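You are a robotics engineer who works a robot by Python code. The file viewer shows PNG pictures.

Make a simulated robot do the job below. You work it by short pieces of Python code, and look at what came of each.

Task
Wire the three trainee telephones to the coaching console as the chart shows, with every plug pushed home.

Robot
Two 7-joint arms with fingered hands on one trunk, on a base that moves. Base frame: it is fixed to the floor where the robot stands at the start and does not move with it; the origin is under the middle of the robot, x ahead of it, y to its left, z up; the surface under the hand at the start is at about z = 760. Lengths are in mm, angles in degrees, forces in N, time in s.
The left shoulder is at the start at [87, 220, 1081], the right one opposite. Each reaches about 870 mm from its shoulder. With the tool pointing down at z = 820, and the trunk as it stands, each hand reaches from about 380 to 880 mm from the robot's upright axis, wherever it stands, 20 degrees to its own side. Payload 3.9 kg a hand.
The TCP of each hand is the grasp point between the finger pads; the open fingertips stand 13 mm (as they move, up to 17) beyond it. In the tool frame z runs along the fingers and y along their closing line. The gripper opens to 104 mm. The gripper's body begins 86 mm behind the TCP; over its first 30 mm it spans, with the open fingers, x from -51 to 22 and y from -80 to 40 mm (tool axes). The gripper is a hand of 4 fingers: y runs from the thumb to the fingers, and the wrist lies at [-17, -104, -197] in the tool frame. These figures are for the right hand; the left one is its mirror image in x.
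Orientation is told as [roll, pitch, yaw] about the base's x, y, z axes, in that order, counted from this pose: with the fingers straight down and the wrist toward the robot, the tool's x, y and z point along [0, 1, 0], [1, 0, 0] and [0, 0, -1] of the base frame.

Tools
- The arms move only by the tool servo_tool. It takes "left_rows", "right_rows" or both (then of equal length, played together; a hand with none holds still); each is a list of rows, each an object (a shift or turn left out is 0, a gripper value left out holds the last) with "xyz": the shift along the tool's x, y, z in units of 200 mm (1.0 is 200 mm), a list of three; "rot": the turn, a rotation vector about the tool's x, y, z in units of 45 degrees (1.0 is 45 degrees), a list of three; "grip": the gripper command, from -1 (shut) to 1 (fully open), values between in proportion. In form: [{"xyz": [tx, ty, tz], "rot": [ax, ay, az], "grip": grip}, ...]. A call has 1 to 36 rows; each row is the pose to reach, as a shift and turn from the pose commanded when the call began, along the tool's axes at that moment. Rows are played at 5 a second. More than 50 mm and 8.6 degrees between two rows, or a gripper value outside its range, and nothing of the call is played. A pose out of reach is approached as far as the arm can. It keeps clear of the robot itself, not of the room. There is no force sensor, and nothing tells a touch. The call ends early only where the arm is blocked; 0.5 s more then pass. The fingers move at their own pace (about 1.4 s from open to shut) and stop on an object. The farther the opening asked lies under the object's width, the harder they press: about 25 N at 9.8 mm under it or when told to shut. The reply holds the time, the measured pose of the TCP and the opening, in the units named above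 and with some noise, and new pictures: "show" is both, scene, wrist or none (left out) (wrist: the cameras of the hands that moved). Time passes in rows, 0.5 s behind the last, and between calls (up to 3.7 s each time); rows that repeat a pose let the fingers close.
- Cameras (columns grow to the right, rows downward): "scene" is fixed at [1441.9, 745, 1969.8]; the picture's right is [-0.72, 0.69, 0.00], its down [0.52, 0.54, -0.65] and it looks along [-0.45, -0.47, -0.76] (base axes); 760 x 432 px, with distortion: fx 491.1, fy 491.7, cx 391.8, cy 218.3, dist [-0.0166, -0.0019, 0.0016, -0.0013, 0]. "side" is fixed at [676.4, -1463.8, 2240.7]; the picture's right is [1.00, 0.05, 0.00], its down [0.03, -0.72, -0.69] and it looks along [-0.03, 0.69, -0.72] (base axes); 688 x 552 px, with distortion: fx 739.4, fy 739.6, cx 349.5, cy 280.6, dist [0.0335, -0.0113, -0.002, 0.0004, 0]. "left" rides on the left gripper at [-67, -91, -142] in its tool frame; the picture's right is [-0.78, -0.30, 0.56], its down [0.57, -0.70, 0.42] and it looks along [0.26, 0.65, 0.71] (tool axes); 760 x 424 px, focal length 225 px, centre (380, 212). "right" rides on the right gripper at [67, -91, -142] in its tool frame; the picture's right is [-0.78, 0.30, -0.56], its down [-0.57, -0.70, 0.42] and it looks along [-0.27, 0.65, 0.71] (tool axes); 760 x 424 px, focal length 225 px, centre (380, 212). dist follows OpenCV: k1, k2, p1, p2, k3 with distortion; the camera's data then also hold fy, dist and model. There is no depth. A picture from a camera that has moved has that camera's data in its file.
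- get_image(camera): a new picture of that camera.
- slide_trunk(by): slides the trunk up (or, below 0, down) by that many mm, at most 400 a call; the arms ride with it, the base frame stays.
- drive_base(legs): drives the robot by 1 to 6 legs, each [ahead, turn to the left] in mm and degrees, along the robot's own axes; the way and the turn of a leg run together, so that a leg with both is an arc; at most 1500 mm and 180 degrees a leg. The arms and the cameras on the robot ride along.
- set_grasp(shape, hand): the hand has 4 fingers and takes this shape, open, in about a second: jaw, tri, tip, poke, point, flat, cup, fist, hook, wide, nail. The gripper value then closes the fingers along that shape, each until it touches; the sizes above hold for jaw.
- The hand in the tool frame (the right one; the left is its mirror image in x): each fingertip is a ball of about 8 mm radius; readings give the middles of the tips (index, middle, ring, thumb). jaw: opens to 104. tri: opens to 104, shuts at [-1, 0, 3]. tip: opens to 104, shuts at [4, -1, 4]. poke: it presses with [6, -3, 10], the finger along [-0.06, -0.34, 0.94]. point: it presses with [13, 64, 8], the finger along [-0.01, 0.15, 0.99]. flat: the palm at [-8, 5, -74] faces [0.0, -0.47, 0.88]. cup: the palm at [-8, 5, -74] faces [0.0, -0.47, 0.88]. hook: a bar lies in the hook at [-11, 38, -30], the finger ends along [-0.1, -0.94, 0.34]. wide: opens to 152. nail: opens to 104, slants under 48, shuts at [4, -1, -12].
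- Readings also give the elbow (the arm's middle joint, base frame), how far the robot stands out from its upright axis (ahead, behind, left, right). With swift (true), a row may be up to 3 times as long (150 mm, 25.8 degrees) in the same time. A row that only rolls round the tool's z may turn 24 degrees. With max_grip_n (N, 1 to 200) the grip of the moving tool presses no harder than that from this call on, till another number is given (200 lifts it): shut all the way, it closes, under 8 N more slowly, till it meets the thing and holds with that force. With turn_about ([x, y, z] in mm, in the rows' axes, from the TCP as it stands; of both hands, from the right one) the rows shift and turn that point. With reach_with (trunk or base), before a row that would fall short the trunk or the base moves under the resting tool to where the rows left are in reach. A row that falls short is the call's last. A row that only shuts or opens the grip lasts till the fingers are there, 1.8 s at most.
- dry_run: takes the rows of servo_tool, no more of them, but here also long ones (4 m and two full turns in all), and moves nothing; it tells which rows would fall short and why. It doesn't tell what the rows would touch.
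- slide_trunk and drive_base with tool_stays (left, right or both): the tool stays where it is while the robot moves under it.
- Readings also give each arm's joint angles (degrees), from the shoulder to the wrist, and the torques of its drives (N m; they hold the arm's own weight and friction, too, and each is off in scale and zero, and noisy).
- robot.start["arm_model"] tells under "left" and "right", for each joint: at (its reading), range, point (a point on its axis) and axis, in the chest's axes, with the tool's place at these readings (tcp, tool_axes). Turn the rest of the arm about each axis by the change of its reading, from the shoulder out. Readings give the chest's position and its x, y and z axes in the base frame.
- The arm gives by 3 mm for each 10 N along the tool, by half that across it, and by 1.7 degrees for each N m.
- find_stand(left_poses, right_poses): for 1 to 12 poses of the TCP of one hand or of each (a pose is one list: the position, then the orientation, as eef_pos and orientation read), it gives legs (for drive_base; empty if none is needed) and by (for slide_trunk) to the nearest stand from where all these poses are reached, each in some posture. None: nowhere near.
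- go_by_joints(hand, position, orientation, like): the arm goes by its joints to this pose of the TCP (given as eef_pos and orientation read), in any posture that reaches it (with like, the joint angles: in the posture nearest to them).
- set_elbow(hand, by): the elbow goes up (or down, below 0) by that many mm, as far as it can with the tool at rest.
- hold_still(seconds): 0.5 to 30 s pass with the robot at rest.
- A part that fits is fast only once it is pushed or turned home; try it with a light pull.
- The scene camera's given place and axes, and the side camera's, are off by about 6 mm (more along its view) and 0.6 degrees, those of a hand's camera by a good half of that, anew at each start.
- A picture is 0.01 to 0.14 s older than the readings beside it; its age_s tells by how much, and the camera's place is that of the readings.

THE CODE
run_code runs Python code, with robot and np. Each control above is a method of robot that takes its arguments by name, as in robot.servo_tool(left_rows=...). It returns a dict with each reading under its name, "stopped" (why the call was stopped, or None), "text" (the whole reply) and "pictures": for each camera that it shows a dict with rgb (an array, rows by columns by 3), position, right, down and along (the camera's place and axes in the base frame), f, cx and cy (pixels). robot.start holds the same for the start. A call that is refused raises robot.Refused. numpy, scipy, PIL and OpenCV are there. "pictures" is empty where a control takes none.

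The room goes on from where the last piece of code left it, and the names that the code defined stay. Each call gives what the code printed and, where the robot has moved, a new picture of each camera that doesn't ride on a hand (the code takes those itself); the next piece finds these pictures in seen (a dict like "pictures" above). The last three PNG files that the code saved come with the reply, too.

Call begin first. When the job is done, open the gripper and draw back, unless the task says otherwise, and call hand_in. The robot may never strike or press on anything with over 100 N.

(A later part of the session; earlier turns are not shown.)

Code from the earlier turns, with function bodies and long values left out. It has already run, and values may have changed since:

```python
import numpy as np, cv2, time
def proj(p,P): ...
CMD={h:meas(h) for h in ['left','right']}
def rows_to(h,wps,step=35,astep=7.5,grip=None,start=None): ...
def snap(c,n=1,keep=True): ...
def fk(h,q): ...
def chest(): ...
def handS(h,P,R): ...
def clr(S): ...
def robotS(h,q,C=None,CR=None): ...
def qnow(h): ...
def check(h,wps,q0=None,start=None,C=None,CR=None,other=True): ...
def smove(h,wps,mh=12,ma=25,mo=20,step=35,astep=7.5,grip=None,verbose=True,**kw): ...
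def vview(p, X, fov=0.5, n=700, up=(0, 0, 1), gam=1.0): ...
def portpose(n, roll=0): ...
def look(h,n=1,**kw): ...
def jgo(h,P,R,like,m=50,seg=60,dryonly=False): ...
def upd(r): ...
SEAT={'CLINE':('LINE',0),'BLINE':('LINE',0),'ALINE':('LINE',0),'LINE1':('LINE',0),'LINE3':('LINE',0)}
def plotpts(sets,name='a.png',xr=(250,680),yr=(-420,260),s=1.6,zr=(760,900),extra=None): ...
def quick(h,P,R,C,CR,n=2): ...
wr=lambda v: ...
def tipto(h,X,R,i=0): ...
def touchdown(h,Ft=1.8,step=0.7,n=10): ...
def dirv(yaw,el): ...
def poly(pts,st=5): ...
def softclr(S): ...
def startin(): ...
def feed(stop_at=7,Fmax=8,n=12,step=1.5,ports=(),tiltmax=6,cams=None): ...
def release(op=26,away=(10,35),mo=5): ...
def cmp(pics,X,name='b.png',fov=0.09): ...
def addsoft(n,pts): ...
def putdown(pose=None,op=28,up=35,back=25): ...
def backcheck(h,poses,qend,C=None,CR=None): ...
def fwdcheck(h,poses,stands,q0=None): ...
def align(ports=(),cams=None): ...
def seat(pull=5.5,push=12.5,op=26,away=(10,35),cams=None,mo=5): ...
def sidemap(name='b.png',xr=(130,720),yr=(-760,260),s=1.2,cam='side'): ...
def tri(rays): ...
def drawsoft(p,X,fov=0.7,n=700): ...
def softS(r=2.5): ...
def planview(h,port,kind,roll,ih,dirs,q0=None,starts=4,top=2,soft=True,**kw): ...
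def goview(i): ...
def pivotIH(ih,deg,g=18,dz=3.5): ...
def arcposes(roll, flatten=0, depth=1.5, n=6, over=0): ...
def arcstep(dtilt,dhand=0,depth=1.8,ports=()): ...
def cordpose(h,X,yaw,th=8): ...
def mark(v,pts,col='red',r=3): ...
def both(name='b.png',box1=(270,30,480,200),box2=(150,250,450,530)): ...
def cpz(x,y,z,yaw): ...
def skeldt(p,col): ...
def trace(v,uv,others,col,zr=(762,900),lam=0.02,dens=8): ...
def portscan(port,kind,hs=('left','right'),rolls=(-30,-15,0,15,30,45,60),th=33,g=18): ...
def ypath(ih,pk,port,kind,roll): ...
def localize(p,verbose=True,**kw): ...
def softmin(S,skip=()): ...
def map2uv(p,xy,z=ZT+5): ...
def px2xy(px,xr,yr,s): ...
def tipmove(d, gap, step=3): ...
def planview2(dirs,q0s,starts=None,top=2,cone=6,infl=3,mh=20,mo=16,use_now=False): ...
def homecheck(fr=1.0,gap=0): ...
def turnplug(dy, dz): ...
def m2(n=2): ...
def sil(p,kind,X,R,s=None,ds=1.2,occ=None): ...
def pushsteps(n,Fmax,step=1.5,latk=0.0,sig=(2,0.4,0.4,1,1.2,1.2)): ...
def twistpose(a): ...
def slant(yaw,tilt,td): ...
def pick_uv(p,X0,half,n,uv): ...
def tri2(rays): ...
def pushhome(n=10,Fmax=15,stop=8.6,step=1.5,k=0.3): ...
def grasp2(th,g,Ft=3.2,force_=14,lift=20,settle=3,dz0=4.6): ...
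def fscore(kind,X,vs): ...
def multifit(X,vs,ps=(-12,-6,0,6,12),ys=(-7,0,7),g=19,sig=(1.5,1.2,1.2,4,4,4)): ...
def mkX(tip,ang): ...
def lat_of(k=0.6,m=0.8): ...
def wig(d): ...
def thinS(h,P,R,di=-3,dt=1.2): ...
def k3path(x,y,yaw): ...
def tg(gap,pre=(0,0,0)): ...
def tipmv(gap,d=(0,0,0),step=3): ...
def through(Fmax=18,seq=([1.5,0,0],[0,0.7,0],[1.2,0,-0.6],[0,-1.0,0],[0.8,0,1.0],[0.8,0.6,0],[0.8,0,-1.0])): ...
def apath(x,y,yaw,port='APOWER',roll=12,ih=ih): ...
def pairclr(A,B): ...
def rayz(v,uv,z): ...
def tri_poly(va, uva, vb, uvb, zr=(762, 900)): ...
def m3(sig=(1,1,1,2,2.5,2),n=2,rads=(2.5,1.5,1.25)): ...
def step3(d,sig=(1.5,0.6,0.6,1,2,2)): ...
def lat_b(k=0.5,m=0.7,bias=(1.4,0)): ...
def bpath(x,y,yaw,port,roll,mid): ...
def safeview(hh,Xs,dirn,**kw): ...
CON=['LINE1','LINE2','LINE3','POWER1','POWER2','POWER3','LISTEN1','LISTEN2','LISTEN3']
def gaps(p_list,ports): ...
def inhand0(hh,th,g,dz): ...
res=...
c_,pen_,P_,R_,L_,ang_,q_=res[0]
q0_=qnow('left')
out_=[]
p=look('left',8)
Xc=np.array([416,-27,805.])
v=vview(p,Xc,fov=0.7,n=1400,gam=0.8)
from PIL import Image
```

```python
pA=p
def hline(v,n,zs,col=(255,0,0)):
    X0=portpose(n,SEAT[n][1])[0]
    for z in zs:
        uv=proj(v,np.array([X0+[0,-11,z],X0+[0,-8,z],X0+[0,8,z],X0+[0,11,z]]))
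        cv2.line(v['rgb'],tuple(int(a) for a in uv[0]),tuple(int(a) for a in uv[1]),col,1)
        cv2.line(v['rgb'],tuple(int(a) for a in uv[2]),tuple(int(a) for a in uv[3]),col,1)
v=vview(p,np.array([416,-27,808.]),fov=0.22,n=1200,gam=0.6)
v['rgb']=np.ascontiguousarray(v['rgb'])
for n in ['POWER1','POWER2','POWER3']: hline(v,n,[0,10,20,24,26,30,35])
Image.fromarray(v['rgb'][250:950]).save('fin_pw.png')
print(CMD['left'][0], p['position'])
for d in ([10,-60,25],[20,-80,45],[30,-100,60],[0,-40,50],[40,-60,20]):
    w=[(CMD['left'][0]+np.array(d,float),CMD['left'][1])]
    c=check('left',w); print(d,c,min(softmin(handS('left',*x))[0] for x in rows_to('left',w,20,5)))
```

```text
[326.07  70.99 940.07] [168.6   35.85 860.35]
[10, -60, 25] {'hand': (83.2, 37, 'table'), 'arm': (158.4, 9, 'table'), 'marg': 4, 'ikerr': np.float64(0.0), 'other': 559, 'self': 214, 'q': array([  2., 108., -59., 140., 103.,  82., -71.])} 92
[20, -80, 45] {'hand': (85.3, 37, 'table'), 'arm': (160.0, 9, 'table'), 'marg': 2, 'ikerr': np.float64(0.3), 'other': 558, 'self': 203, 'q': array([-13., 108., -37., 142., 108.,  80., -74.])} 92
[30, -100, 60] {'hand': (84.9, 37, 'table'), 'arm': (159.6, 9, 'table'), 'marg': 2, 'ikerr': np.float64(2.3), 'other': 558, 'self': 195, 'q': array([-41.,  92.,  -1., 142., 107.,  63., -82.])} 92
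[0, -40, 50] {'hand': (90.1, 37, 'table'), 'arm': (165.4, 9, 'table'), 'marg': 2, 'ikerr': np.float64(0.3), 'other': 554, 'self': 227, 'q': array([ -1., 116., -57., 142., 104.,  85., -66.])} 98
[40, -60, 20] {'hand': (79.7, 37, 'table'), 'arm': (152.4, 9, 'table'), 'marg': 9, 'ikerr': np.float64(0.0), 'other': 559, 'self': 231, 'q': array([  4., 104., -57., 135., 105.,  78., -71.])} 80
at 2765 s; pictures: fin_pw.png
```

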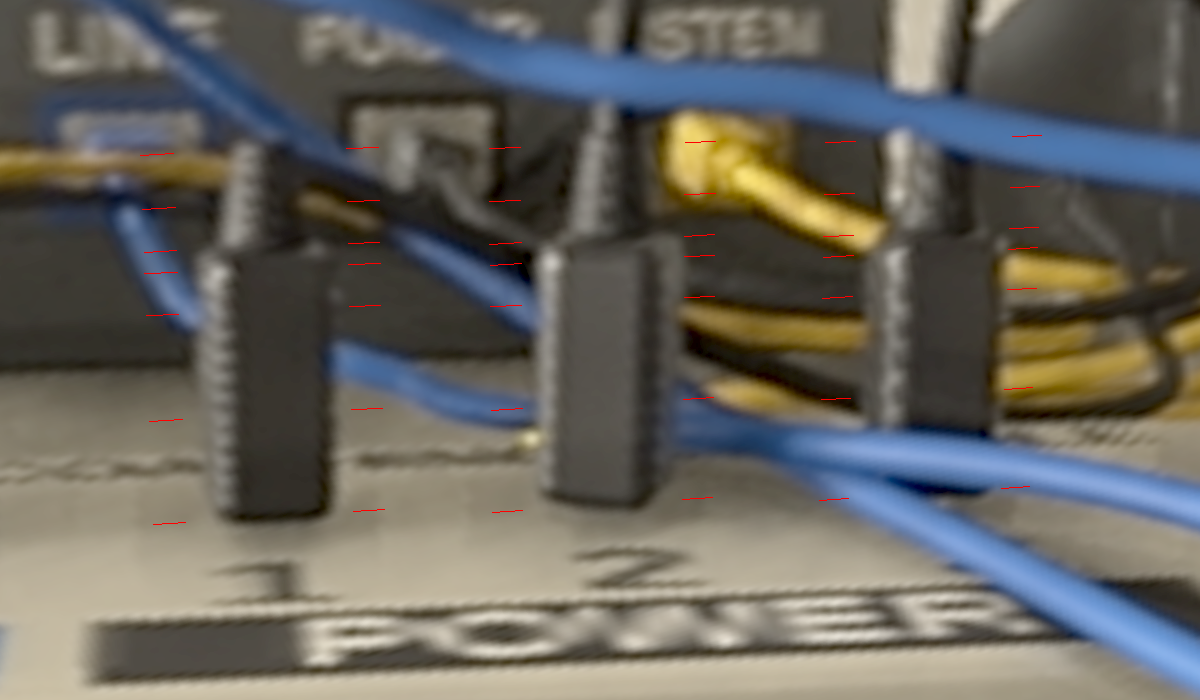

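```python
smove('left',[(CMD['left'][0]+np.array([40,-60,20.]),CMD['left'][1])],mh=60,ma=60,mo=60)
p=look('left',8); pB=p
print(gaps([p],CON)); print(gaps([pA,pB],CON))
v=vview(p,np.array([414,-40,808.]),fov=0.3,n=1200,gam=0.6)
v['rgb']=np.ascontiguousarray(v['rgb'])
for n in ['POWER1','POWER2','POWER3']: hline(v,n,[0,26])
Image.fromarray(v['rgb'][250:950]).save('fin_pw.png')
```

```text
left at [366.1, 12.5, 960.7] [71.6, -51.7, -63.1] err [0.03 1.51 0.63] [ 0.13 -0.1  -0.08] q [4.0, 103.5, -56.6, 134.9, 104.1, 77.7, -70.9] gap 25.0
   clr (79.7, 37, 'table') (152.4, 9, 'table') now arm (151.9, 9, 'table')
loc 1166 left {'con': 4, 'A': 5, 'B': 11, 'C': 6} out 2 med 0.11 d [ 0.53  0.61  0.52 -0.02 -0.07 -0.01]
Traceback (most recent call last):
  File "code565", line 3, in <module>
    print(gaps([p],CON)); print(gaps([pA,pB],CON))
          ~~~~^^^^^^^^^
  File "code551", line 8, in gaps
    X=fit1(kind,(Xp-Rp[:,0]*0.5,Rp),p_list,(2,0.3,0.3,1 if kind=='LINE' else 8,0.5,0.5),rads=(3,2,1.5,1.25),verbose=False); out[n]=round(float((X[0]-Xp)@Rp[:,0]),2)
  File "code34", line 13, in fit1
    ps,s=fitplugs(kind,[pose],[views],sig=sig,occs=[occS(p) for p in views],**kw); return ps[0]
         ~~~~~~~~^^^^^^^^^^^^^^^^^^^^^^^^^^^^^^^^^^^^^^^^^^^^^^^^^^^^^^^^^^^^^^^^
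  File "code25", line 76, in fitplugs
    W=np.concatenate([d[7] for d in D]); c=rad*0.25
ValueError: need at least one array to concatenate
at 2767 s; pictures: scene, side
```

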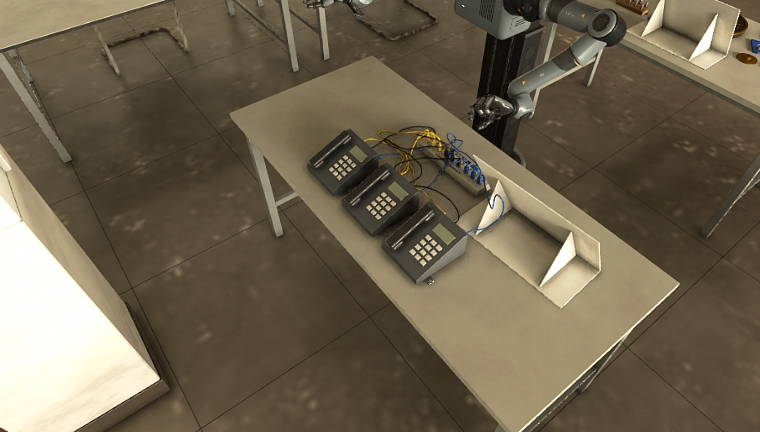

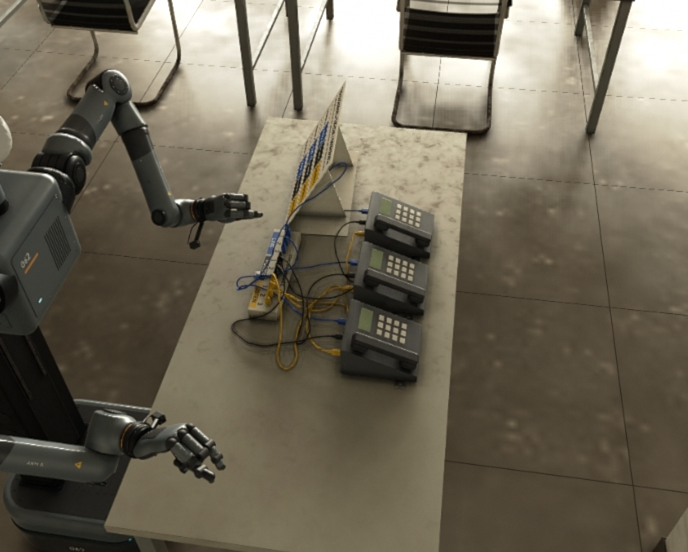

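```python
for n in CON:
    try: print(n,gaps([pB],[n]),gaps([pA,pB],[n]))
    except Exception as e: print(n,'no fit')
v=vview(pB,np.array([414,-40,808.]),fov=0.3,n=1200,gam=0.6)
v['rgb']=np.ascontiguousarray(v['rgb'])
for n in ['POWER1','POWER2','POWER3']: hline(v,n,[0,26])
Image.fromarray(v['rgb'][250:950]).save('fin_pw.png')
Image.fromarray(pB['rgb']).save('fin_raw.png')
```

```text
LINE1 no fit
LINE2 {'LINE2': -0.07} {'LINE2': -1.01}
LINE3 {'LINE3': -0.27} {'LINE3': -0.2}
POWER1 {'POWER1': -0.46} {'POWER1': -0.48}
POWER2 {'POWER2': -0.7} {'POWER2': -0.74}
POWER3 {'POWER3': -0.57} {'POWER3': -0.79}
LISTEN1 {'LISTEN1': -0.56} {'LISTEN1': -0.47}
LISTEN2 {'LISTEN2': -0.7} {'LISTEN2': -0.78}
LISTEN3 {'LISTEN3': -0.4} {'LISTEN3': -0.55}
at 2767 s; pictures: fin_pw.png, fin_raw.png
```

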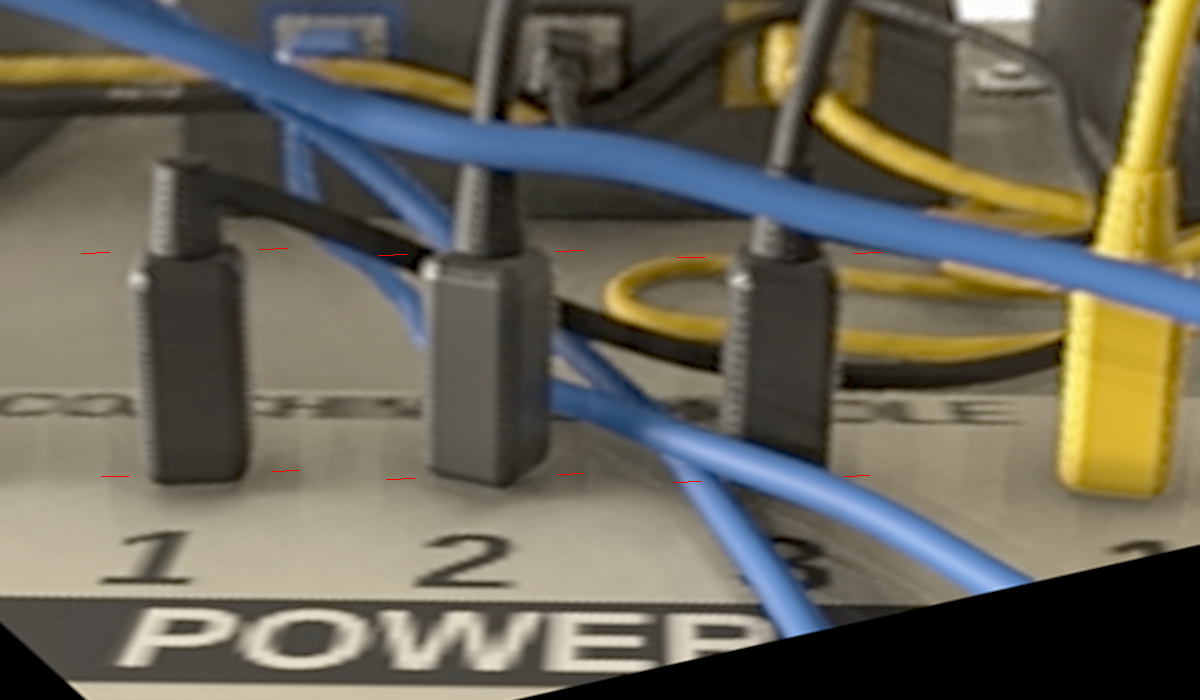

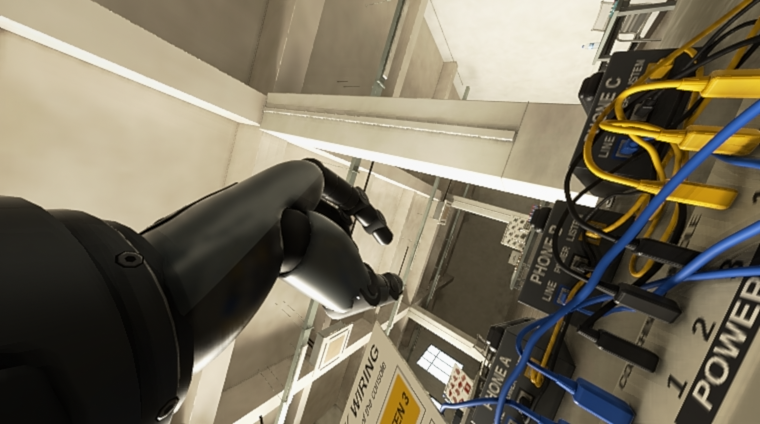

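```python
smove('left',[(P_+np.array([-10,-10,10.]),R_)],mh=60,ma=60,mo=60)
r=upd(robot.slide_trunk(by=160)); print(r['stopped'])
r=upd(robot.servo_tool(left_rows=[{'grip':1.0}]*2,right_rows=[{'grip':1.0}]*2)); print(r['stopped'])
r=upd(robot.hold_still(seconds=5))
print(r['text'])
for h in ('left','right'):
    S_=robotS(h,qnow(h)); print(h,clr(S_),softmin(S_))
s=snap('side',6); im=s['rgb'][170:400,200:470]
Image.fromarray(cv2.resize(im,None,fx=4,fy=4,interpolation=cv2.INTER_CUBIC)).save('fin_side.png')
```

```text
left at [315.3, 60.4, 949.8] [71.6, -51.7, -63.1] err [-0.77 -0.59 -0.27] [ 0.13 -0.1  -0.08] q [-3.1, 109.5, -61.7, 133.6, 96.7, 87.1, -62.6] gap 25.0
   clr (87.7, 37, 'table') (155.5, 9, 'table') now arm (167.0, 9, 'table')
None
None
t: 2781.0
left_eef_pos: [316.3, 60.8, 1108.9]
left_orientation: [71.6, -51.7, -63.1]
left_finger_gap: 99.4
left_shape: tip
left_fingertips: [[-12.7, 58.0, 3.6], [10.8, -4.1, -45.9], [30.2, -6.4, -53.6], [-0.1, -60.1, 0.7]]
left_joint angles: [3.2, 109.7, -68.1, 134.0, 96.5, 87.1, -62.6]
left_joint torques: [4.57, 11.47, 3.82, 0.77, -0.8, 0.89, 0.0]
left_elbow: [-19.9, 172.6, 1399.5]
right_eef_pos: [406.7, -813.7, 1240.8]
right_orientation: [-35.1, -62.3, 4.7]
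right_finger_gap: 99.6
right_shape: tip
right_fingertips: [[12.0, 57.9, 2.8], [-10.5, -4.2, -45.8], [-29.8, -6.9, -53.8], [-0.3, -60.3, 0.7]]
right_joint angles: [67.1, 102.6, -100.3, 114.5, -43.6, -63.5, 128.4]
right_joint torques: [9.54, 6.93, 7.37, -0.43, -0.07, -0.95, 0.18]
right_elbow: [-82.7, -833.2, 1396.7]
trunk travel left (down, up): [-779.0, 161.0]
robot x, y, heading: [-155.9, -323.6, -6.5]
stands out: [662.0, 239.0, 574.0, 570.0]
chest position: [-159.0, -321.2, 1327.0]
chest axes: [[0.9937, -0.112, -0.0001], [0.112, 0.9937, 0.0], [0.0001, 0.0, 1.0]]
left (244.4, 37, 'table') (236, 'B1', 8)
right (411.8, 35, 'table') (565, 'K2', 37)
at 2781 s; pictures: scene, side, fin_side.png
```

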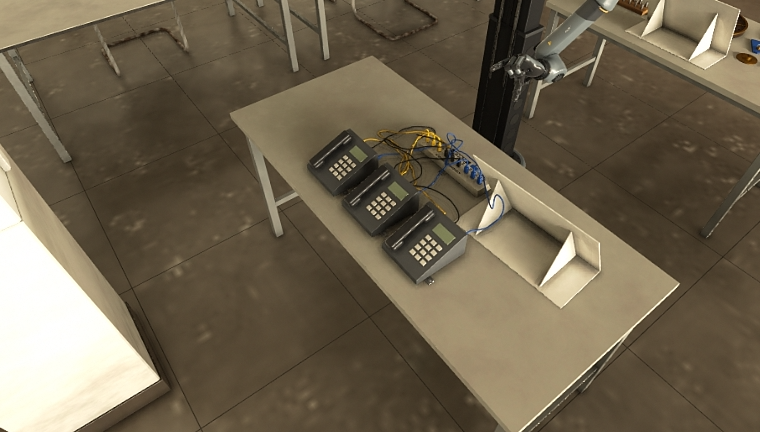

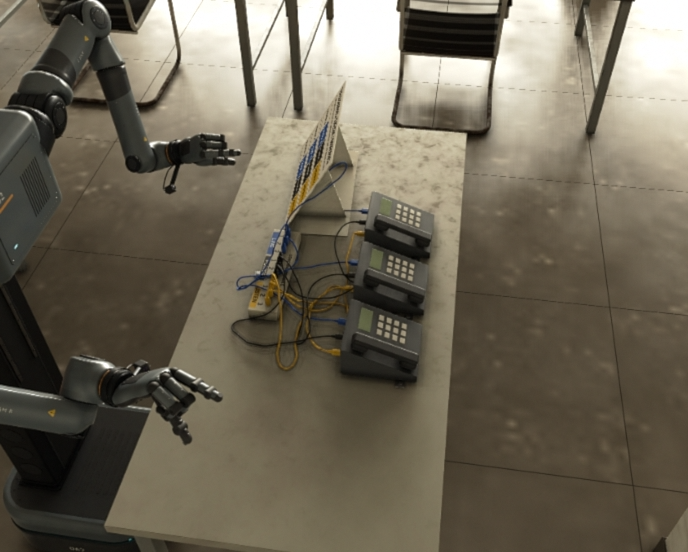

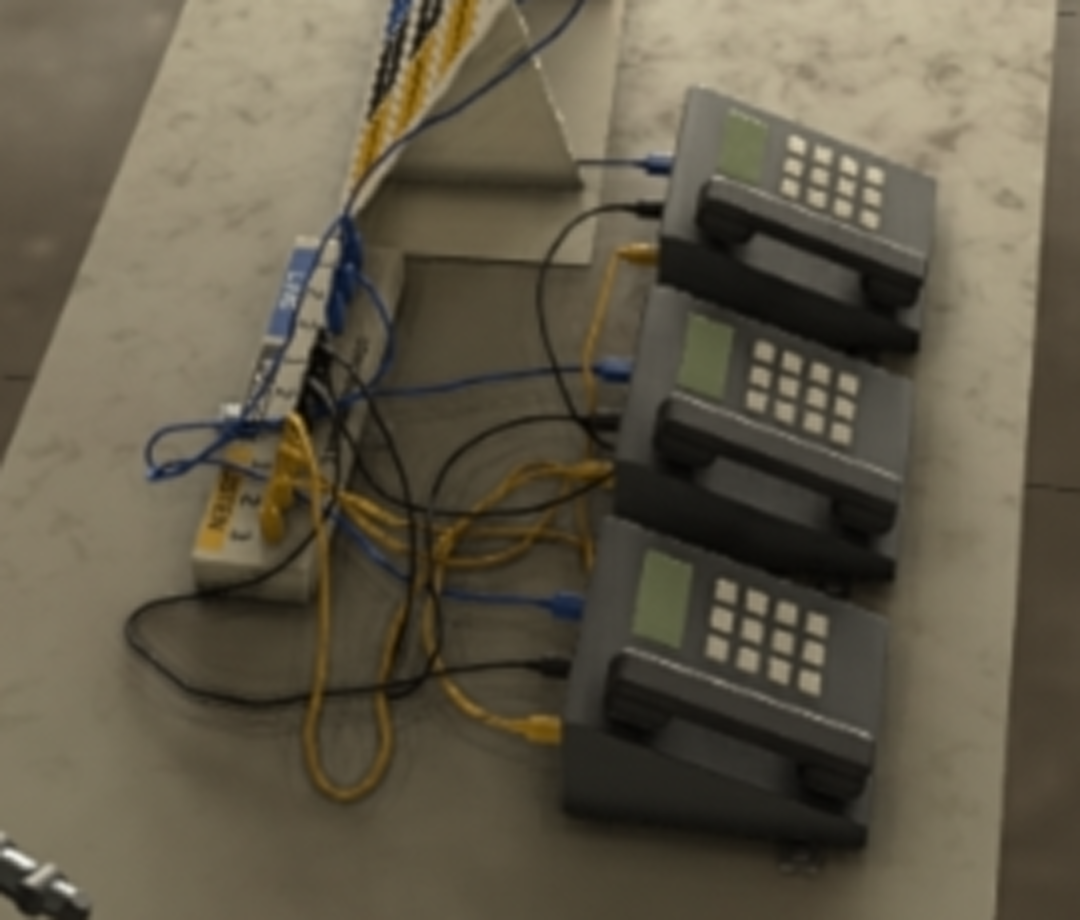

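Request:
hand_in()

```text
Handed in.
```

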